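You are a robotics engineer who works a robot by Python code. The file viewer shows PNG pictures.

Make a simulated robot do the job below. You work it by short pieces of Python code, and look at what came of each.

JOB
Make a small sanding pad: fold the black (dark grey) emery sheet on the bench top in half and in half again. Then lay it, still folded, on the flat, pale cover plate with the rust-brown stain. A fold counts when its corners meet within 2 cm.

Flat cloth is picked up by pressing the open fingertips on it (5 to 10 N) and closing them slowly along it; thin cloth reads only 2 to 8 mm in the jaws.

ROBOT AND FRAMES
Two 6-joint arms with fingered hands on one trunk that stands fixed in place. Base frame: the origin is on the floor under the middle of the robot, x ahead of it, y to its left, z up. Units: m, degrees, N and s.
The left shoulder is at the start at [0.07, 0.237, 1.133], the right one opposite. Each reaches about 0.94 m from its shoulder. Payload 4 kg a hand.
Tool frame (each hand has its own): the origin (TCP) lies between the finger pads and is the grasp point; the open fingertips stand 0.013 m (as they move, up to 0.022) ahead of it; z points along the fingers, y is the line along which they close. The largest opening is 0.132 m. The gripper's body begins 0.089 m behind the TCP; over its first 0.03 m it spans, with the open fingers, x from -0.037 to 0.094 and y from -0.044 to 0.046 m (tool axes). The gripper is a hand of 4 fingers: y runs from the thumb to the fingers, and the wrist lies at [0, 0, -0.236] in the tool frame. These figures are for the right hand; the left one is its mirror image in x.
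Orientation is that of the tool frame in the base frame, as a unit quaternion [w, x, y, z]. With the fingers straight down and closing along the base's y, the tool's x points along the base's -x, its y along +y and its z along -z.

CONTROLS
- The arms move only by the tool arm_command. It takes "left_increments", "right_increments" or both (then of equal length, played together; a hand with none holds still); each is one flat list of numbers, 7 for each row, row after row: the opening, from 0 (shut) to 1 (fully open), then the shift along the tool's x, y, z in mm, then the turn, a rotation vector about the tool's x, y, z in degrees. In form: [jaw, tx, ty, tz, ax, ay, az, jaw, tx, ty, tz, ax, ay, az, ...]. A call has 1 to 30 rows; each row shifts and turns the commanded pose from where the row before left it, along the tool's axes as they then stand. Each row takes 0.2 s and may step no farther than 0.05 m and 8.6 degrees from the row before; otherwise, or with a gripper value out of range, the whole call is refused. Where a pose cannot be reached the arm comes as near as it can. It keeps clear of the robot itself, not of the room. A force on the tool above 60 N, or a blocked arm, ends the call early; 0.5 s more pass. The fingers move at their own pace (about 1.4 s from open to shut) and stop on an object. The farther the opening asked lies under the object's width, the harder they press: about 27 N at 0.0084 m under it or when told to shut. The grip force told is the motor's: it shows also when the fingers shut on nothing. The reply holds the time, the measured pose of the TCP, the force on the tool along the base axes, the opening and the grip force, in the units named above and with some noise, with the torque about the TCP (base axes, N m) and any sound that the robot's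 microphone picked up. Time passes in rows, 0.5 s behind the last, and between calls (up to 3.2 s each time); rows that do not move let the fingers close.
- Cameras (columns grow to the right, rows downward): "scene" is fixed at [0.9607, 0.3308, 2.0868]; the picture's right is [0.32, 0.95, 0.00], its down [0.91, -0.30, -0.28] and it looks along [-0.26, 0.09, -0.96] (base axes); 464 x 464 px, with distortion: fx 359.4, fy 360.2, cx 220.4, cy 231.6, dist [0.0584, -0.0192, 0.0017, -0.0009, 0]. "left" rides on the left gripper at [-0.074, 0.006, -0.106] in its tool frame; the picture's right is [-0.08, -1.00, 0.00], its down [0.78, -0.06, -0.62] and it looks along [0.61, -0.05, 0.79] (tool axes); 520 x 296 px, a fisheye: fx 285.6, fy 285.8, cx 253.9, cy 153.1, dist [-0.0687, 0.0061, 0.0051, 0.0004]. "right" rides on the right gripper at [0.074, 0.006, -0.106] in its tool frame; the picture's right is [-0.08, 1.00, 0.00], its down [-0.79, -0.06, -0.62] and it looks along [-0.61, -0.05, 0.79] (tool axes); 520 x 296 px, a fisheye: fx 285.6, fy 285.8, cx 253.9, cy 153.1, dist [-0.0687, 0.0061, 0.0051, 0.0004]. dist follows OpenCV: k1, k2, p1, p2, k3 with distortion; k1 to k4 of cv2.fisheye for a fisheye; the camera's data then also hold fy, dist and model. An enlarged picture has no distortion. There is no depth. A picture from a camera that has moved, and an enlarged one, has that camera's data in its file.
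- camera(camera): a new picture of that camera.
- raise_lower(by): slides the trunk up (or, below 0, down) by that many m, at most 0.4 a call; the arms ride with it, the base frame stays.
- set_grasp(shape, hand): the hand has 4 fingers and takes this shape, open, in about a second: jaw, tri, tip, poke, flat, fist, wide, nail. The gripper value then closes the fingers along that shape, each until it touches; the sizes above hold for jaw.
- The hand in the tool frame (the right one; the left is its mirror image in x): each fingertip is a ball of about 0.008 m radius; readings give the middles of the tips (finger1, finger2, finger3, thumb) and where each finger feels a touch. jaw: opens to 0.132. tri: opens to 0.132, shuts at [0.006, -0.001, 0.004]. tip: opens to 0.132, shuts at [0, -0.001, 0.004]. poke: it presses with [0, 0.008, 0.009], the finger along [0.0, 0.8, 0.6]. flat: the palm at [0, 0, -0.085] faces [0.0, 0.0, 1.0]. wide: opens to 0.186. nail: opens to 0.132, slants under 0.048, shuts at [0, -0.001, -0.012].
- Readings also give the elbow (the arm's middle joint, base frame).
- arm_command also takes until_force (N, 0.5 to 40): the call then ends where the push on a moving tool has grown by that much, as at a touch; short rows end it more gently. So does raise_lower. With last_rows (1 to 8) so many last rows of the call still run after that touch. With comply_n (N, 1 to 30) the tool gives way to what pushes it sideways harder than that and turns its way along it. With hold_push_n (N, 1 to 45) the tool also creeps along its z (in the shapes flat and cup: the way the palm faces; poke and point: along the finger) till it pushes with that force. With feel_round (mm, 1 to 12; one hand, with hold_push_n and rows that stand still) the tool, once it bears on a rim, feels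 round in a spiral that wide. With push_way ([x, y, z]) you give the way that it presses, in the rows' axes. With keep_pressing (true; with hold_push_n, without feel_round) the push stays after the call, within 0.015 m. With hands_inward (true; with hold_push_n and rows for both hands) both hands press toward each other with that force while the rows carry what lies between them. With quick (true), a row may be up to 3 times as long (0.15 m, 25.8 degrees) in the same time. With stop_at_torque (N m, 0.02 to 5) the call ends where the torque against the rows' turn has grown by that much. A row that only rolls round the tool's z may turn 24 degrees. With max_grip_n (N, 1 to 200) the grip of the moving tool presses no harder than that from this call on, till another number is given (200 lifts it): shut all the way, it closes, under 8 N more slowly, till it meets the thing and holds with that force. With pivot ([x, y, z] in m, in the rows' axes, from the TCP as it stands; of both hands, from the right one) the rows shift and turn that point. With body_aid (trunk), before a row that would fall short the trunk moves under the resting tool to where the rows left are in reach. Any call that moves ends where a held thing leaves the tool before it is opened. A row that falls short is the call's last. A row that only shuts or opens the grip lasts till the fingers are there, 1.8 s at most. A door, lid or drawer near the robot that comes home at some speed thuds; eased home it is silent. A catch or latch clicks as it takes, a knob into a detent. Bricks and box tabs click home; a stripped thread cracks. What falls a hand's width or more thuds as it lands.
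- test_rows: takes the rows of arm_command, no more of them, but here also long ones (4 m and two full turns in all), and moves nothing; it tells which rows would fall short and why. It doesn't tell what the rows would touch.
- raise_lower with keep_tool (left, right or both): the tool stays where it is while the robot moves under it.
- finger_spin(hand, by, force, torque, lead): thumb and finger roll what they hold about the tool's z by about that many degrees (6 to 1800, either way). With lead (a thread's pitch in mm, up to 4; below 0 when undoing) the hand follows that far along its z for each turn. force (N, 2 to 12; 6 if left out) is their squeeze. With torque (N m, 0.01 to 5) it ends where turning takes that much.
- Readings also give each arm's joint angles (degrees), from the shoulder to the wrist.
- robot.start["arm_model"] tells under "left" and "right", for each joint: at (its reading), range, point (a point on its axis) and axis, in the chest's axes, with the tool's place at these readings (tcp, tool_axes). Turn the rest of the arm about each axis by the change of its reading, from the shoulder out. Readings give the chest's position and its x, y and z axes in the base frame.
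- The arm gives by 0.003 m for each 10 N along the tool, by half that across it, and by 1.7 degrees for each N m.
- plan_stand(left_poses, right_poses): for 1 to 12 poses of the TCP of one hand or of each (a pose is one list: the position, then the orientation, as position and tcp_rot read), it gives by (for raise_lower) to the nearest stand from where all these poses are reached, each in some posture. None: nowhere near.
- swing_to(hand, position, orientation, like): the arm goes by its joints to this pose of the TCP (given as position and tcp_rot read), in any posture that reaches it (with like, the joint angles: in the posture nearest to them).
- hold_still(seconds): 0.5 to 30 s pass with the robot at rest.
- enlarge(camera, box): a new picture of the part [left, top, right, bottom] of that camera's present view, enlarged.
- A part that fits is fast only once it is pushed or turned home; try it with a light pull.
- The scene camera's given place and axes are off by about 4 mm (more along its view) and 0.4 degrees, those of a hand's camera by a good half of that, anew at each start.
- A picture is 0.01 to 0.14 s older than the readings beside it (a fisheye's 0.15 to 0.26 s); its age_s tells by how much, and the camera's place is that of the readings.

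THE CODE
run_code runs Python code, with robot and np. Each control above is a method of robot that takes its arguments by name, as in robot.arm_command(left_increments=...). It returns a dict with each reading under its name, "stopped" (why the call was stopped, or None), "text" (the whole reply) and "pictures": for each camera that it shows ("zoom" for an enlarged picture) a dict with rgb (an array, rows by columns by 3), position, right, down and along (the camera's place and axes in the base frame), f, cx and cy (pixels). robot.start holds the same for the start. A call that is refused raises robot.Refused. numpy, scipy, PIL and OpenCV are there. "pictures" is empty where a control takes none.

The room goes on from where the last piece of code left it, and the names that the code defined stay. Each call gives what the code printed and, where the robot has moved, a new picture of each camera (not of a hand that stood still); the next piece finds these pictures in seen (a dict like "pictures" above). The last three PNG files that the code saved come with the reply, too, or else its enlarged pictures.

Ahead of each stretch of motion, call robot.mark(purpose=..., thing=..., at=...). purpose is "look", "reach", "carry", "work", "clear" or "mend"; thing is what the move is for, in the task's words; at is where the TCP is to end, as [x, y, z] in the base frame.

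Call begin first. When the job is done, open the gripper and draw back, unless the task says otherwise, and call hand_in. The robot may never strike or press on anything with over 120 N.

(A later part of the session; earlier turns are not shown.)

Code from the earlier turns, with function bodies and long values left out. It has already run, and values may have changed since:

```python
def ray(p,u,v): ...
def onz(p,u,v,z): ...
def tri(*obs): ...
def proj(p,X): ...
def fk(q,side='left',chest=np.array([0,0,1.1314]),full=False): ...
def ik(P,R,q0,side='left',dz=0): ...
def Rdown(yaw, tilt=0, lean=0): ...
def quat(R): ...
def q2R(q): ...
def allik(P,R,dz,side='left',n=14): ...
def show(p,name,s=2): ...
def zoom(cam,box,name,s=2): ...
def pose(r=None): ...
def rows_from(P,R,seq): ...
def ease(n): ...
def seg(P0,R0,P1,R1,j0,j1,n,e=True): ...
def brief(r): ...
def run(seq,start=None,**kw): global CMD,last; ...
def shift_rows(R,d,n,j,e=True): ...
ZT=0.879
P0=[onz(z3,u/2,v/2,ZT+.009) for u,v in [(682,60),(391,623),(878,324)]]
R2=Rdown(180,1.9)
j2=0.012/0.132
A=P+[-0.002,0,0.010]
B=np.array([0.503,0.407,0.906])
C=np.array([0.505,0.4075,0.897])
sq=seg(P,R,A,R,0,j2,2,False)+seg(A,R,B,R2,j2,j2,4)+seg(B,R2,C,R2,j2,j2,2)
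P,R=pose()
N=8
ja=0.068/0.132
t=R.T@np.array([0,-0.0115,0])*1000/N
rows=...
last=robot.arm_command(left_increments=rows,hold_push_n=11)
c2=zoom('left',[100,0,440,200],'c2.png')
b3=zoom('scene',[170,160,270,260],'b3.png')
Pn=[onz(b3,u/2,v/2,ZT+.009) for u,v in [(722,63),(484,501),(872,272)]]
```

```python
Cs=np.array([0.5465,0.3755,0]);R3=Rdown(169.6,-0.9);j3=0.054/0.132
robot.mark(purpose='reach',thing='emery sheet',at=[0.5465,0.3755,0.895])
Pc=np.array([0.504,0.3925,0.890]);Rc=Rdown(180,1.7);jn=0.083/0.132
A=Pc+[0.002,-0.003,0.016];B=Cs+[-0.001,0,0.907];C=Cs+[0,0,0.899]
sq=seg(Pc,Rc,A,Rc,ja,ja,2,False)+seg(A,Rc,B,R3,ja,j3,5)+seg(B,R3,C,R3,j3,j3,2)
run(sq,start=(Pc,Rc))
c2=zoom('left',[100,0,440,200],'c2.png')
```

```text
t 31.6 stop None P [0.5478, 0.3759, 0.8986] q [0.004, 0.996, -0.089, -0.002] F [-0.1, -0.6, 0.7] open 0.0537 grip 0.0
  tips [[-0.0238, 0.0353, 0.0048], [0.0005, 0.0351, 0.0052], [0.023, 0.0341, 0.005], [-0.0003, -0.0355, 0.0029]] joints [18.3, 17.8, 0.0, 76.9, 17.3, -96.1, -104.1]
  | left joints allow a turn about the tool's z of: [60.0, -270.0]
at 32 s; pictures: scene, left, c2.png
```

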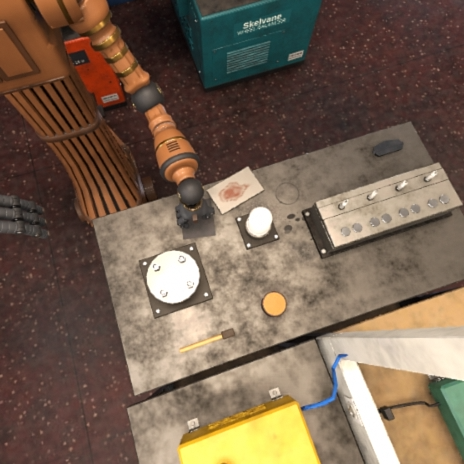

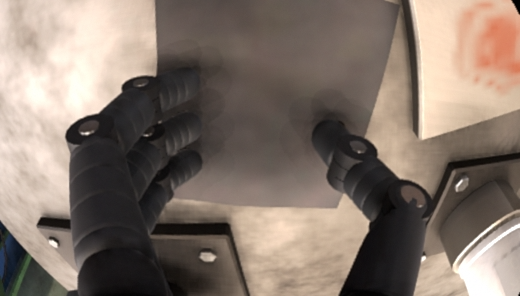

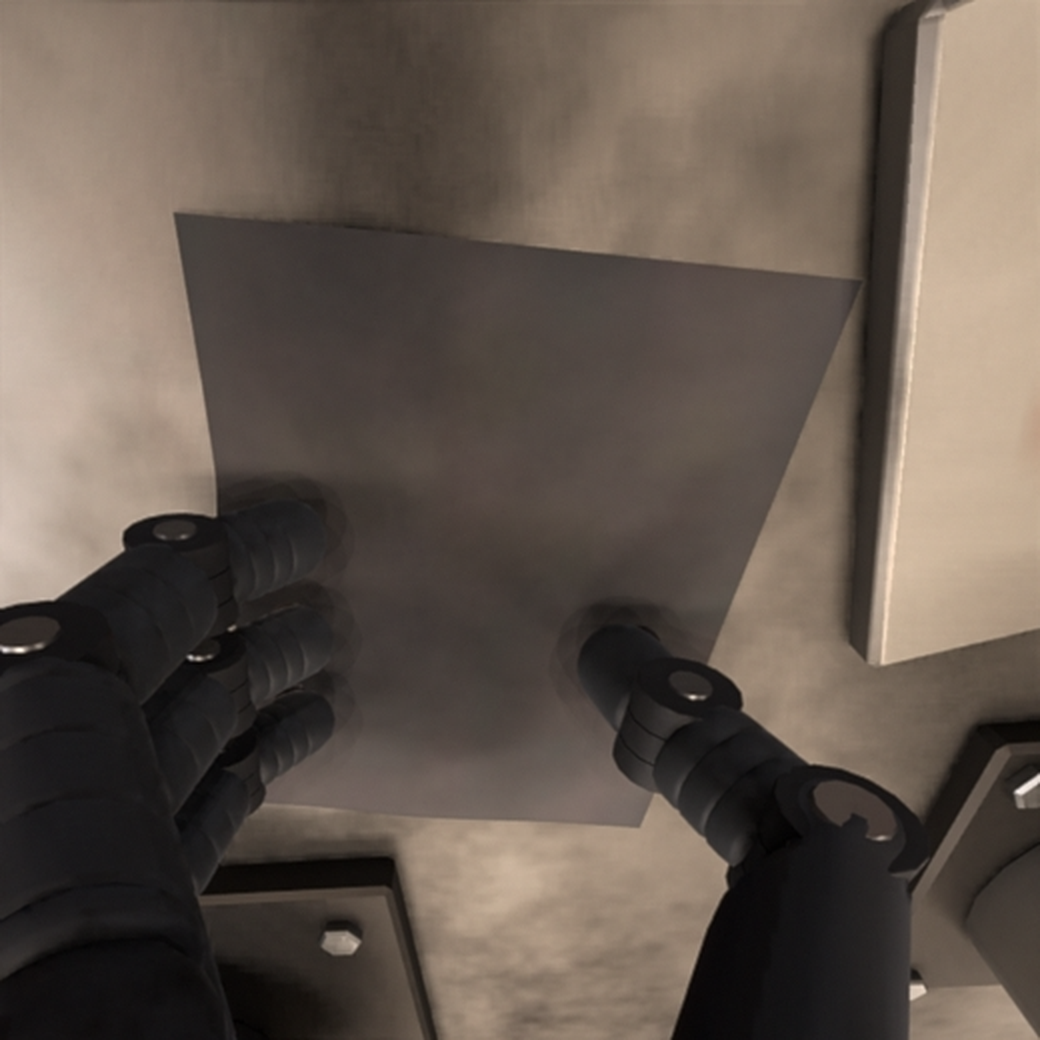

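```python
S=[onz(c2,u/2,v/2,0.878) for u,v in [(174,212),(862,281),(640,827),(268,805),(217,490),(715,645)]];print(S)
P,R=pose()
print([ (R.T@(s-P)).round(4) for s in S])
robot.mark(purpose='work',thing='emery sheet',at=[0.5475,0.376,0.894])
rows=[]
for i in range(7): rows+=[j3,0,0,0,-0.4 if i<3 else 0,0,0]
N=9;jb=0.026/0.132
for i in range(N): rows+=[j3+(jb-j3)*(i+1)/N,0,0,0,0,0,0]
last=robot.arm_command(left_increments=rows,hold_push_n=8);brief(last);print(last['left_ft_torque'])
c2=zoom('left',[100,0,440,200],'c2.png')
b3=zoom('scene',[160,170,250,260],'b3.png')
```

```text
[array([0.4699, 0.3421, 0.878 ]), array([0.4901, 0.4528, 0.878 ]), array([0.6253, 0.4281, 0.878 ]), array([0.6056, 0.3189, 0.878 ]), array([0.5136, 0.3344, 0.878 ]), array([0.5611, 0.4401, 0.878 ])]
[array([-0.0706,  0.047 ,  0.0212]), array([-0.0703, -0.0656,  0.0203]), array([ 0.0671, -0.0653,  0.0198]), array([0.067 , 0.0457, 0.0208]), array([-0.0262,  0.0468,  0.0211]), array([ 0.0018, -0.0657,  0.02  ])]
t 36.3 stop None P [0.5486, 0.3776, 0.8936] q [0.013, 0.996, -0.09, 0.0] F [-0.4, -0.5, 9.9] open 0.0246 grip 0.0
  tips [[-0.0229, 0.02, 0.0045], [-0.0002, 0.0195, 0.0053], [0.0235, 0.0199, 0.0053], [-0.0001, -0.0178, 0.0025]] joints [18.6, 18.2, 0.0, 75.5, 18.9, -95.2, -104.6]
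  | left_mean force: [-0.61, -0.09, 7.91]
  | left_touch: [-, -, -, [-0.0011, -0.0201, 0.0125]]
  | left joints allow a turn about the tool's z of: [60.0, -270.0]
[0.02, 0.02, 0.01]
at 37 s; pictures: scene, left, c2.png, b3.png
```

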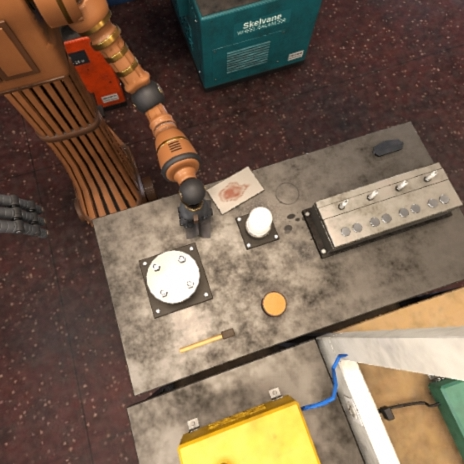

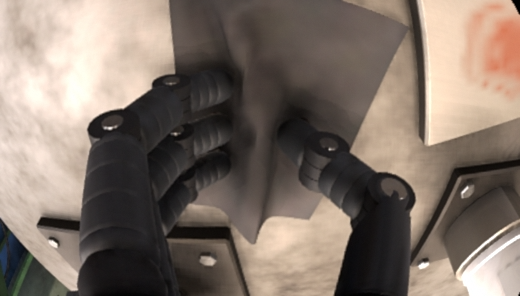

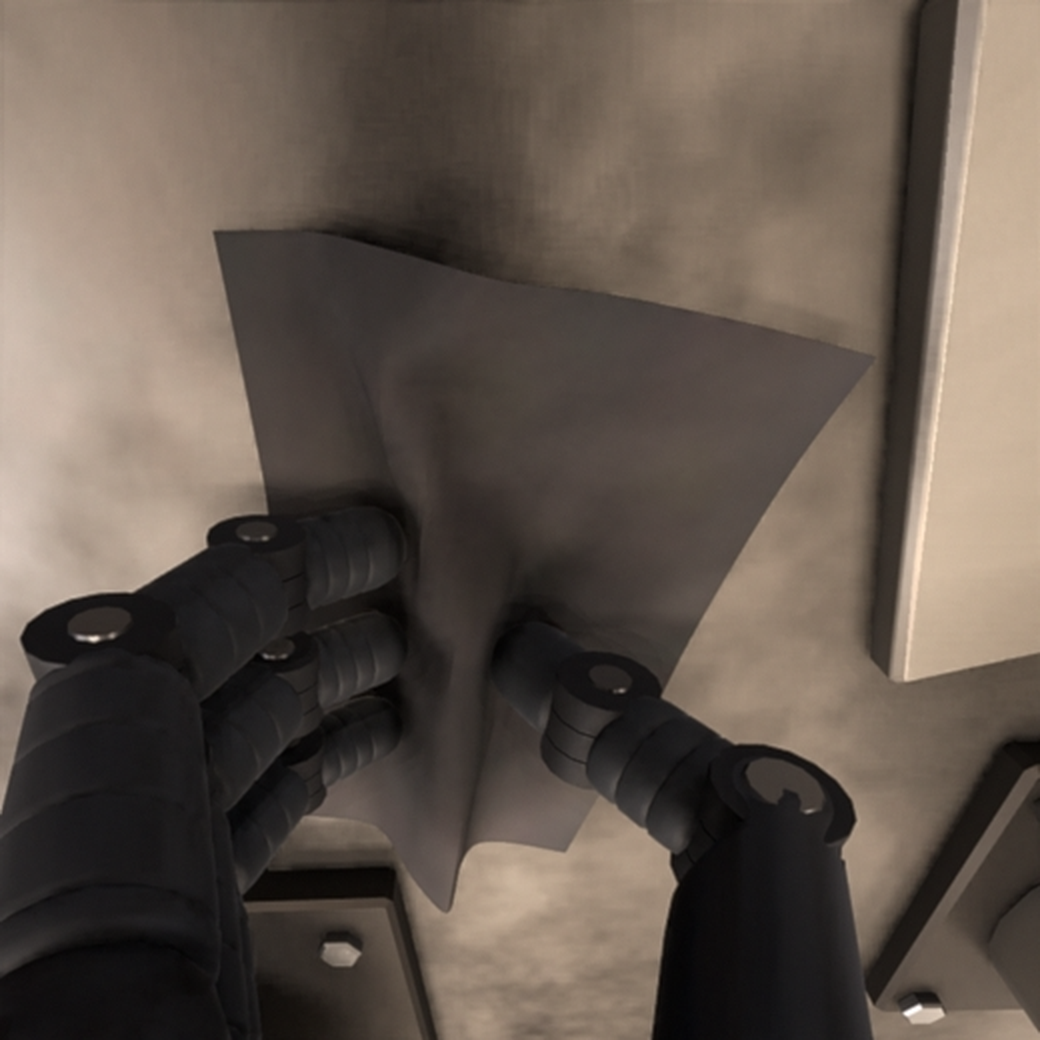

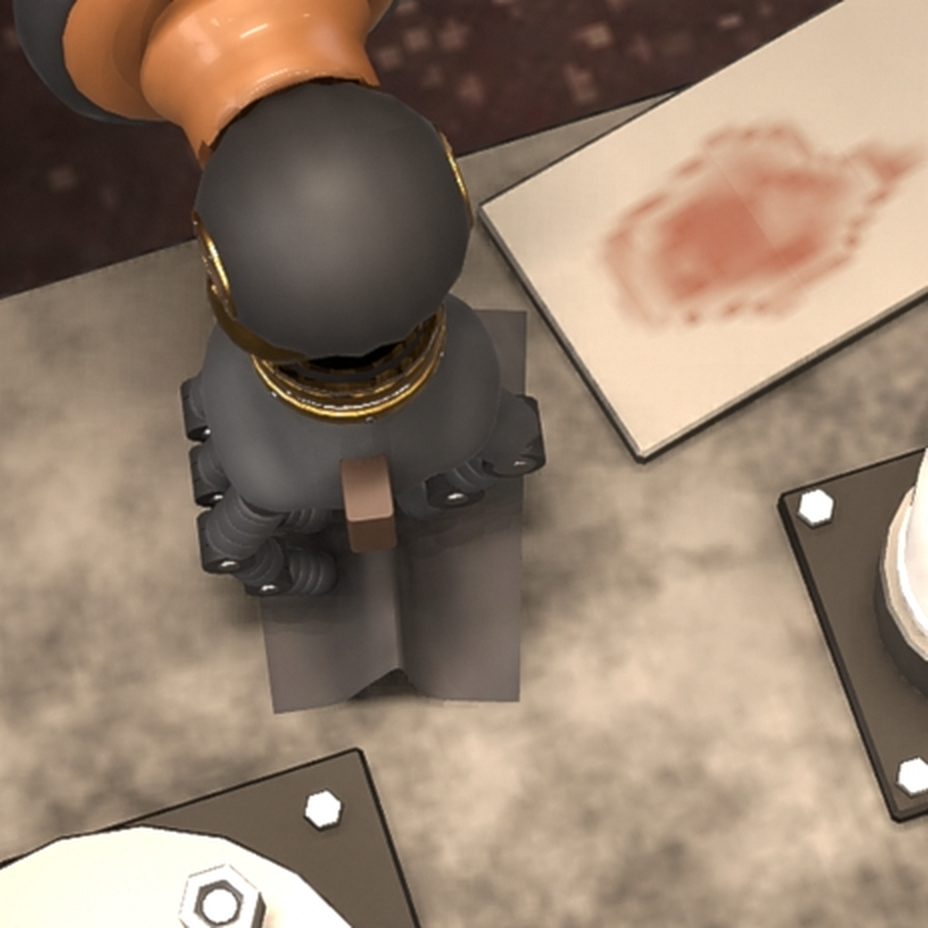

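```python
ZT=0.878
# offset between scene and hand camera from fixed bolt
print('bolt',onz(c2,341/2,949/2,ZT+.014),onz(b3,323/2,808/2,ZT+.014))
print('apex',tri((c2,446/2,911/2),(b3,398/2,668/2)))
print('FR,FL scene',onz(b3,274/2,712/2,ZT),onz(b3,520/2,700/2,ZT),onz(b3,526/2,312/2,ZT))
print('hand',[onz(c2,u/2,v/2,ZT) for u,v in [(215,231),(875,357),(568,851),(310,816),(266,510),(665,690)]])
d1=zoom('left',[150,0,400,40],'d1.png')
d2=zoom('left',[180,150,330,260],'d2.png')
d3=zoom('right',[365,0,425,10],'d3.png')
```

```text
bolt [0.6574 0.331  0.892 ] [0.6569 0.3281 0.892 ]
apex (array([0.6221, 0.3674, 0.9026]), [0.0016, 0.0016])
FR,FL scene [0.6163 0.3223 0.878 ] [0.6386 0.4022 0.878 ] [0.5063 0.4475 0.878 ]
hand [array([0.4734, 0.3471, 0.878 ]), array([0.5015, 0.4542, 0.878 ]), array([0.6304, 0.4045, 0.878 ]), array([0.6095, 0.3295, 0.878 ]), array([0.5183, 0.3424, 0.878 ]), array([0.5707, 0.4268, 0.878 ])]
at 37 s; pictures: d1.png, d2.png, d3.png
```

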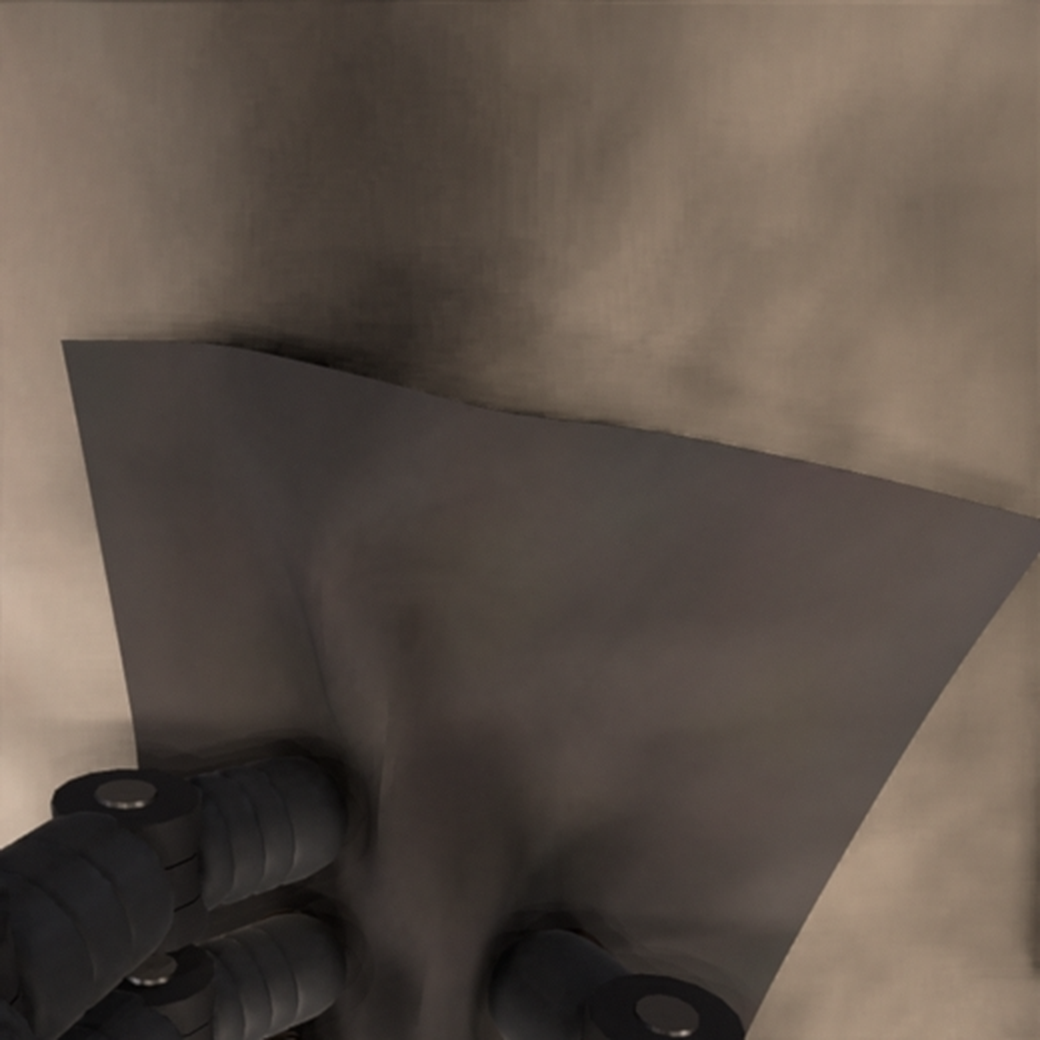

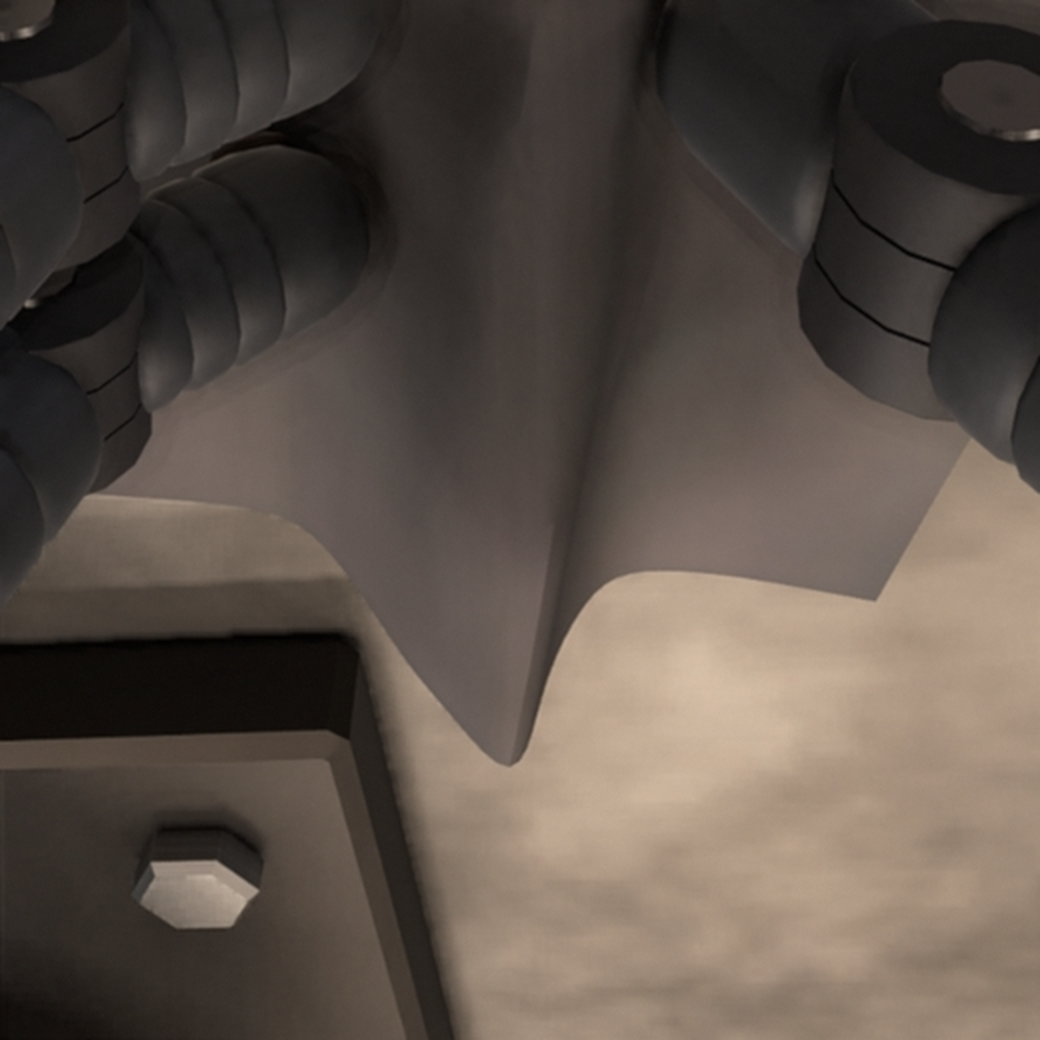

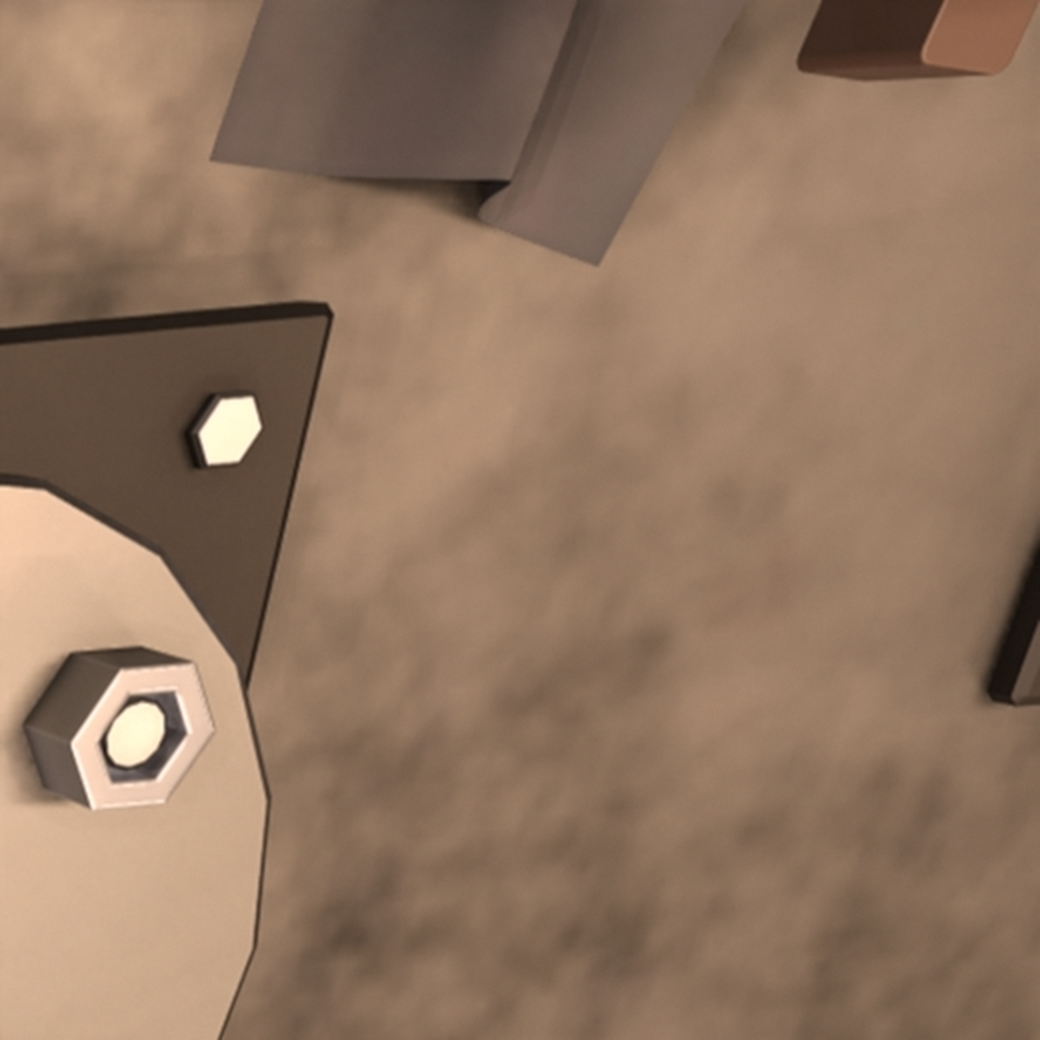

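```python
rows=[];N=9;jc=0.001/0.132
for i in range(N): rows+=[jb+(jc-jb)*(i+1)/N,0,0,0,0,0,0]
last=robot.arm_command(left_increments=rows,hold_push_n=8);brief(last);print(last['left_ft_torque'])
c2=zoom('left',[100,0,440,200],'c2.png')
b3=zoom('scene',[160,170,250,260],'b3.png')
```

```text
t 39.2 stop None P [0.5473, 0.377, 0.8911] q [0.014, 0.996, -0.09, 0.0] F [-0.7, -0.5, 9.2] open 0.0078 grip 27.1
  tips [[-0.0234, 0.0041, 0.0026], [-0.0002, 0.0099, 0.0023], [0.0228, 0.0056, 0.0033], [-0.0002, -0.0063, 0.0]] joints [18.5, 18.1, 0.0, 75.5, 18.9, -95.1, -104.6]
  | left_mean force: [-0.25, -0.85, 7.54]
  | left joints allow a turn about the tool's z of: [60.0, -270.0]
[-0.05, 0.03, -0.01]
at 40 s; pictures: scene, left, c2.png, b3.png
```

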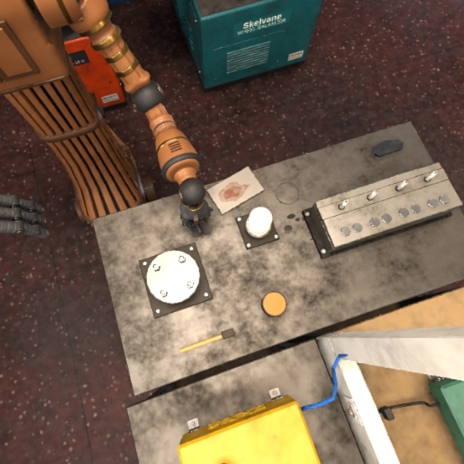

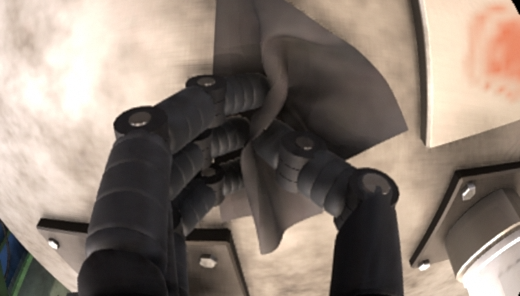

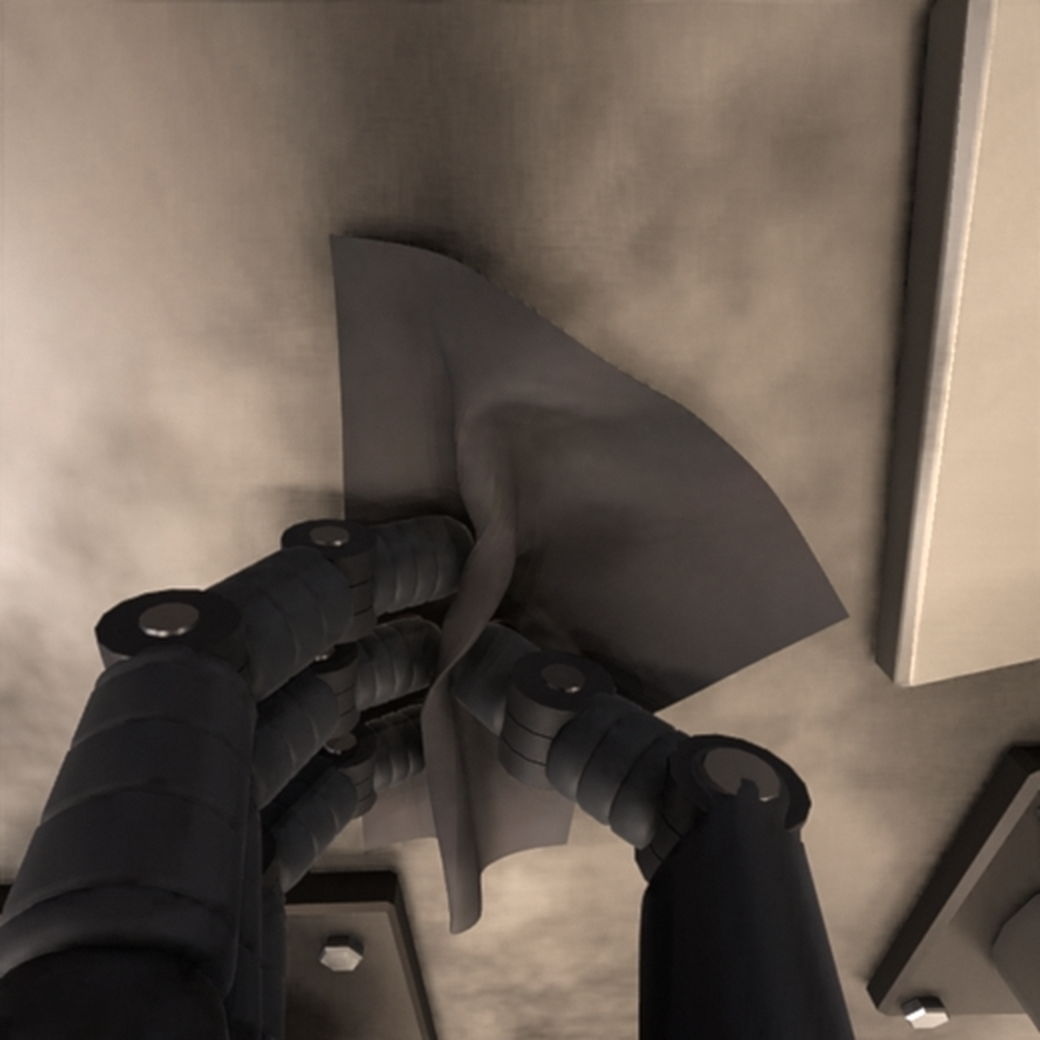

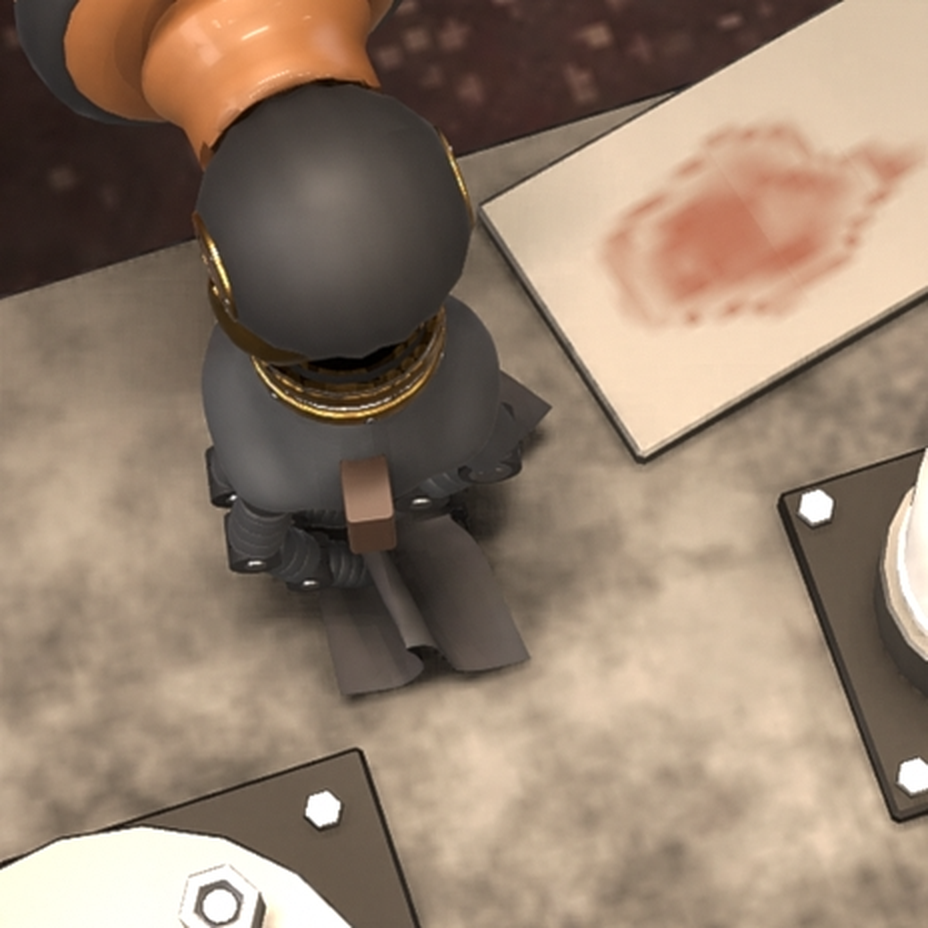

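```python
P,R=pose();Pc=P+[0,0,-0.0025];R3=Rdown(169.6,-1.6)
robot.mark(purpose='work',thing='emery sheet',at=[0.535,0.355,0.96])
T=np.array([0.535,0.355,0.96])
sq=seg(Pc,R3,Pc+[0,0,0.02],R3,jc,jc,3,False)+seg(Pc+[0,0,0.02],R3,T,R3,jc,jc,6)
run(sq,start=(Pc,R3))
c2=zoom('left',[100,0,440,200],'c2.png')
b3=zoom('scene',[150,165,240,255],'b3.png')
d3=zoom('right',[355,0,425,10],'d3.png')
```

```text
t 41.9 stop None P [0.5357, 0.3567, 0.9598] q [0.014, 0.996, -0.089, -0.001] F [1.5, 0.5, 0.0] open 0.0022 grip 26.9
  tips [[-0.0228, 0.0001, 0.0012], [-0.0001, 0.0116, 0.005], [0.0228, -0.0014, 0.0005], [0.0003, -0.0032, 0.0009]] joints [17.2, 18.6, 0.0, 89.2, 20.2, -106.7, -100.0]
  | left joints allow a turn about the tool's z of: [70.0, -270.0]
at 42 s; pictures: scene, left, c2.png, b3.png, d3.png
```

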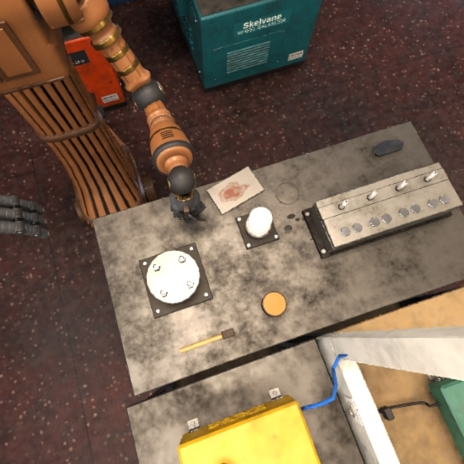

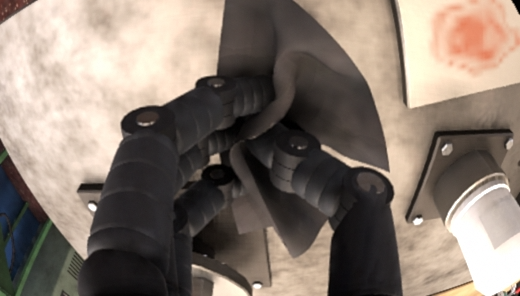

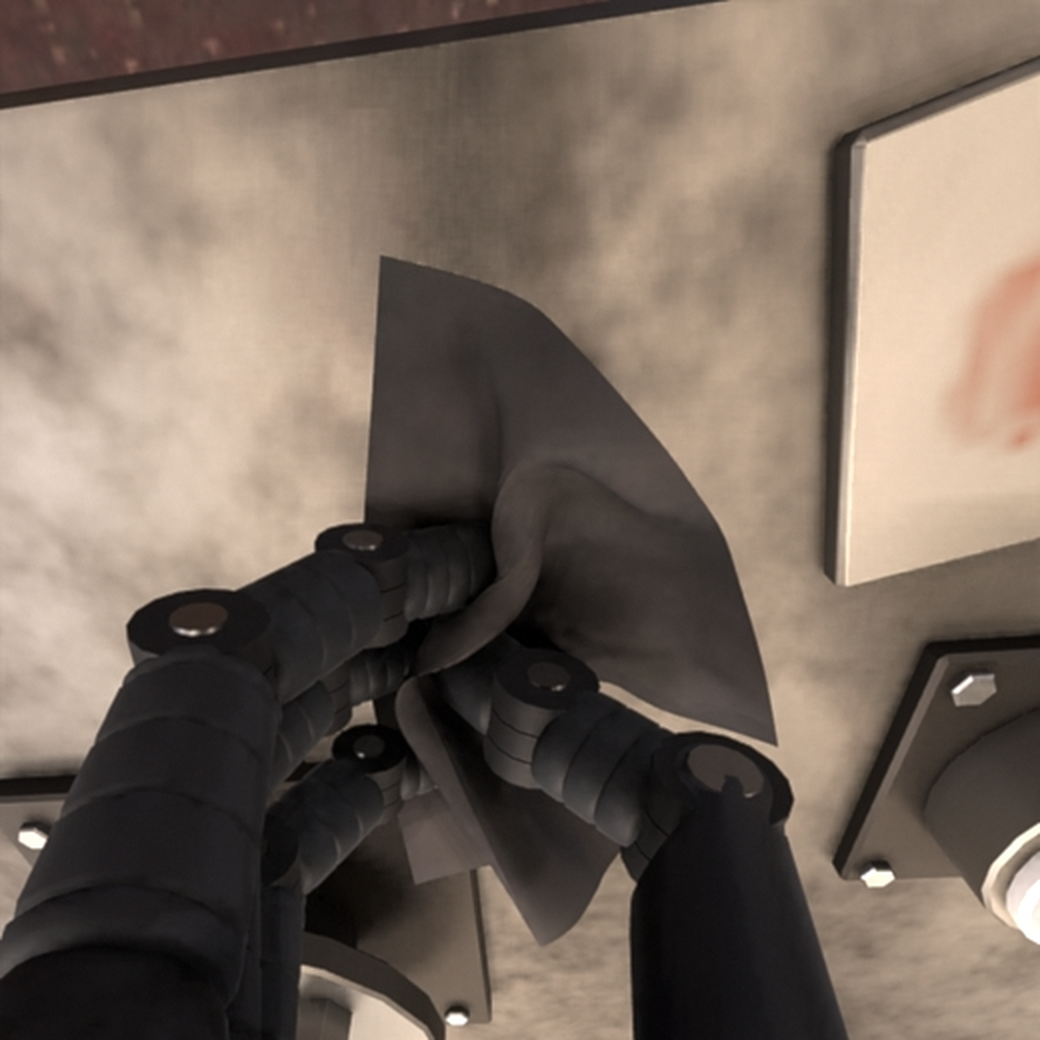

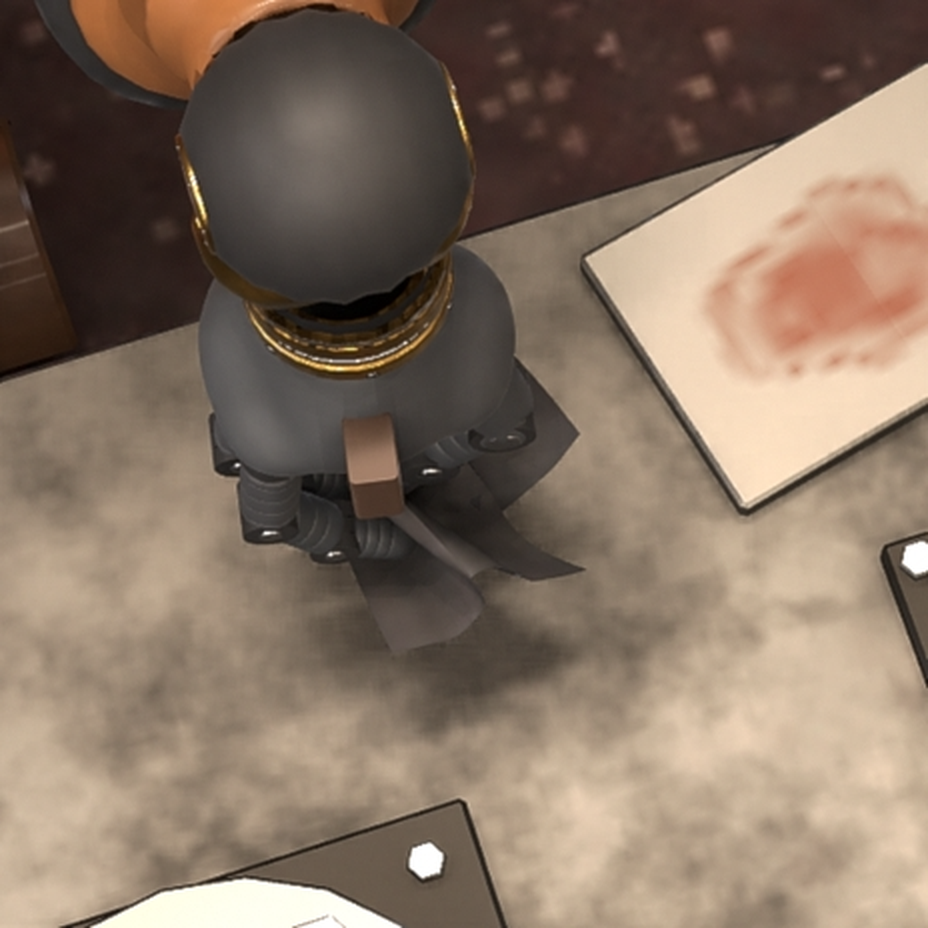

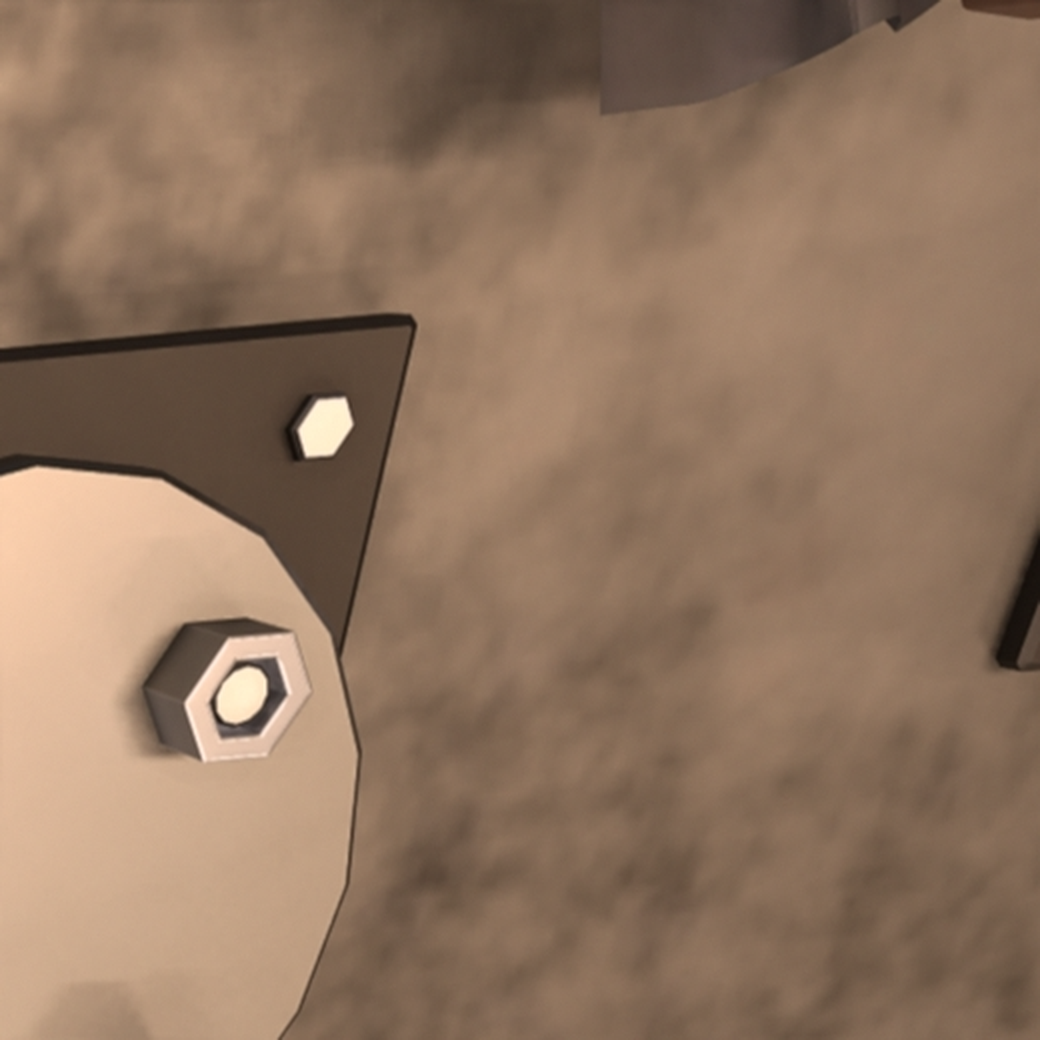

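```python
T=np.array([0.530,0.330,0.899])
robot.mark(purpose='mend',thing='emery sheet',at=list(map(float,T)))
P,R=CMD
sq=seg(P,R,T,R3,jc,jc,8)+seg(T,R3,T,R3,jc,0.024/0.132,5,False)
run(sq,start=CMD)
c2=zoom('left',[100,0,440,200],'c2.png')
b3=zoom('scene',[145,170,235,260],'b3.png')
```

```text
t 45.6 stop None P [0.5295, 0.3297, 0.8993] q [0.014, 0.996, -0.089, -0.002] F [0.2, 0.3, -0.2] open 0.0235 grip 0.0
  tips [[-0.0226, 0.0202, 0.0047], [-0.0002, 0.0207, 0.0049], [0.0228, 0.02, 0.0042], [0.0004, -0.0213, 0.0044]] joints [14.6, 13.6, 0.0, 83.9, 15.0, -99.0, -101.4]
  | left_mean force: [-0.1, -0.13, 0.25]
  | left joints allow a turn about the tool's z of: [70.0, -270.0]
at 46 s; pictures: scene, left, c2.png, b3.png
```

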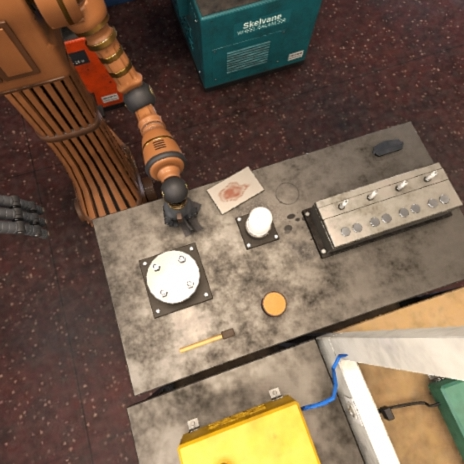

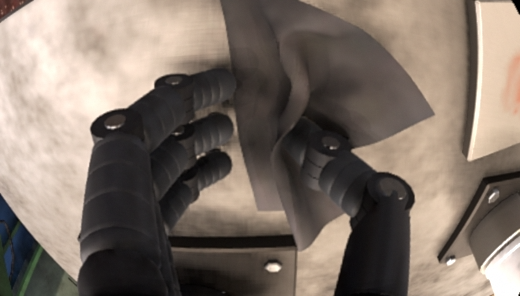

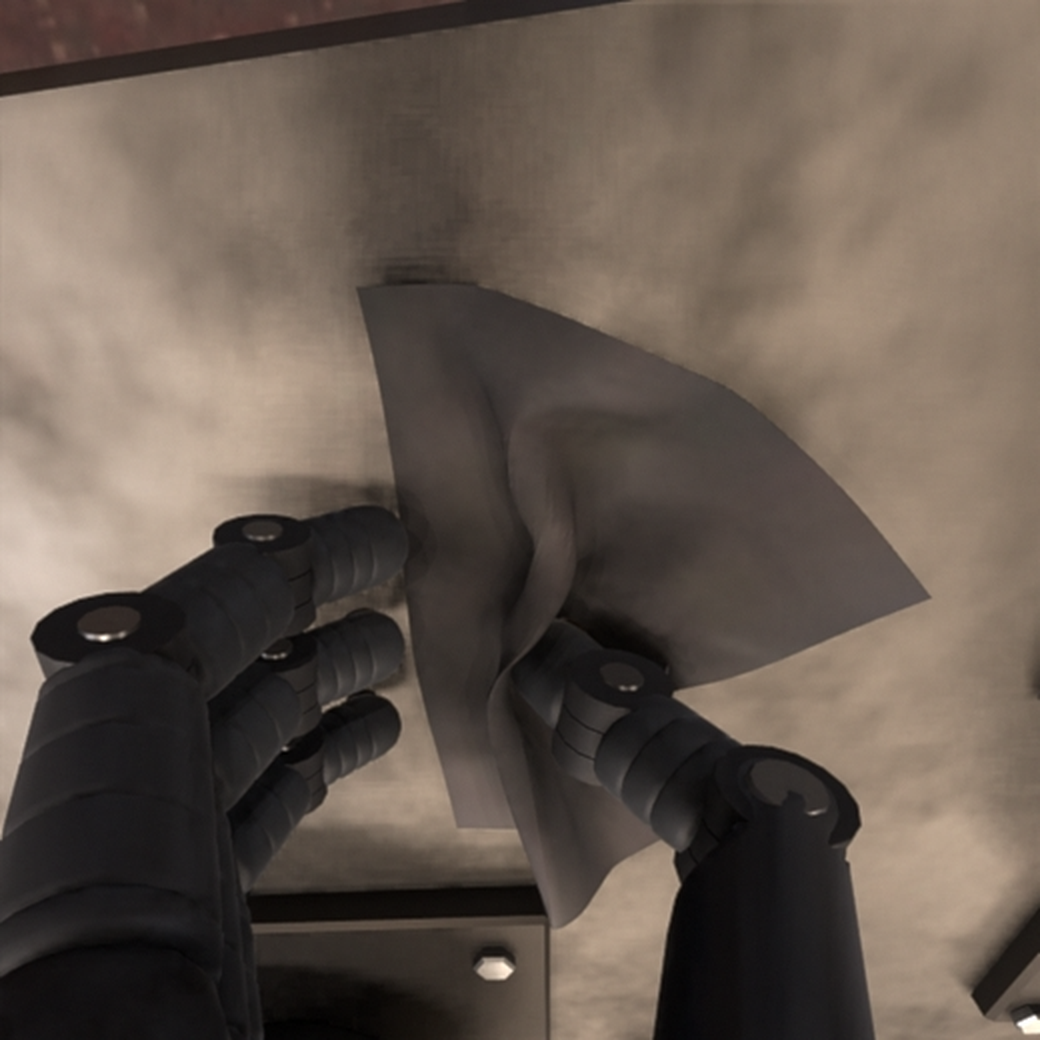

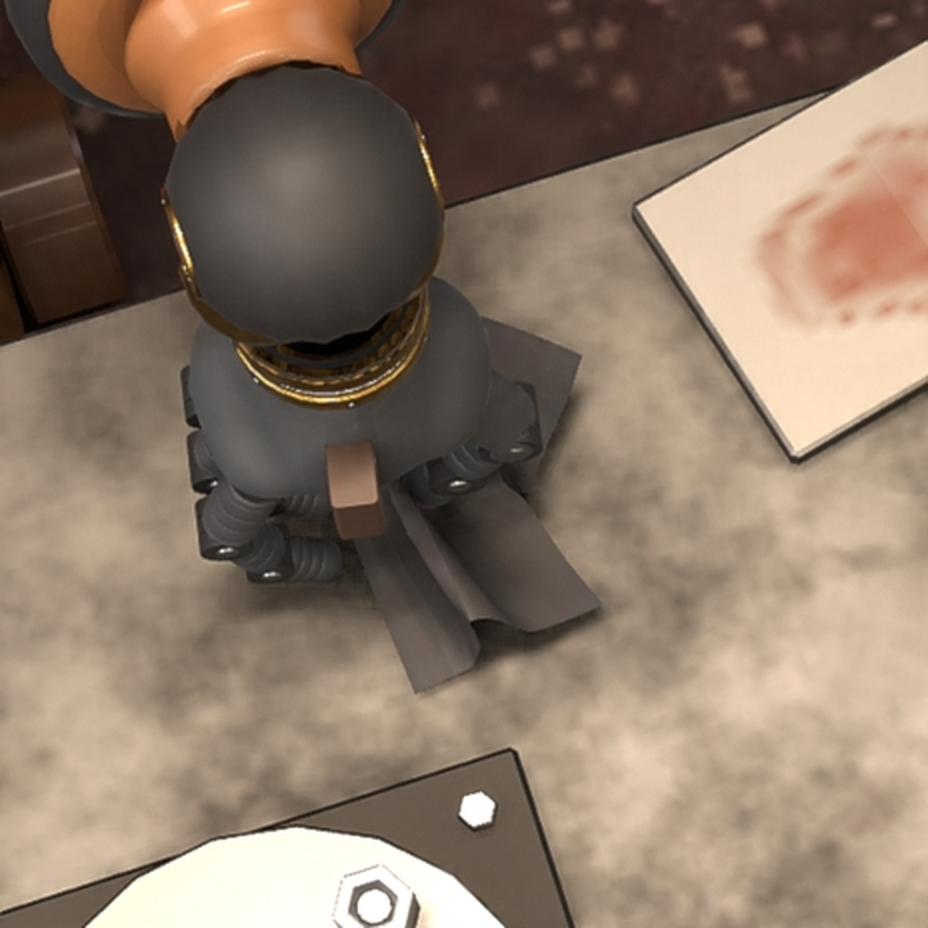

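```python
T=np.array([0.531,0.340,0.935]);jd=0.024/0.132
robot.mark(purpose='mend',thing='emery sheet',at=list(map(float,T)))
P,R=CMD
run(seg(P,R,T,R3,jd,jd,5),start=CMD)
c2=zoom('left',[130,0,440,200],'c2.png')
b3=zoom('scene',[150,175,230,255],'b3.png')
d3=zoom('right',[350,0,420,10],'d3.png')
```

```text
t 47.0 stop None P [0.5318, 0.3401, 0.9335] q [0.014, 0.996, -0.089, -0.002] F [0.2, 0.6, -0.7] open 0.0235 grip 0.0
  tips [[-0.0226, 0.0202, 0.0047], [-0.0002, 0.0207, 0.0049], [0.0228, 0.02, 0.0042], [-0.0001, -0.0222, 0.0044]] joints [15.5, 16.0, 0.0, 88.0, 17.6, -104.0, -100.4]
  | left joints allow a turn about the tool's z of: [70.0, -270.0]
at 47 s; pictures: scene, left, c2.png, b3.png, d3.png
```

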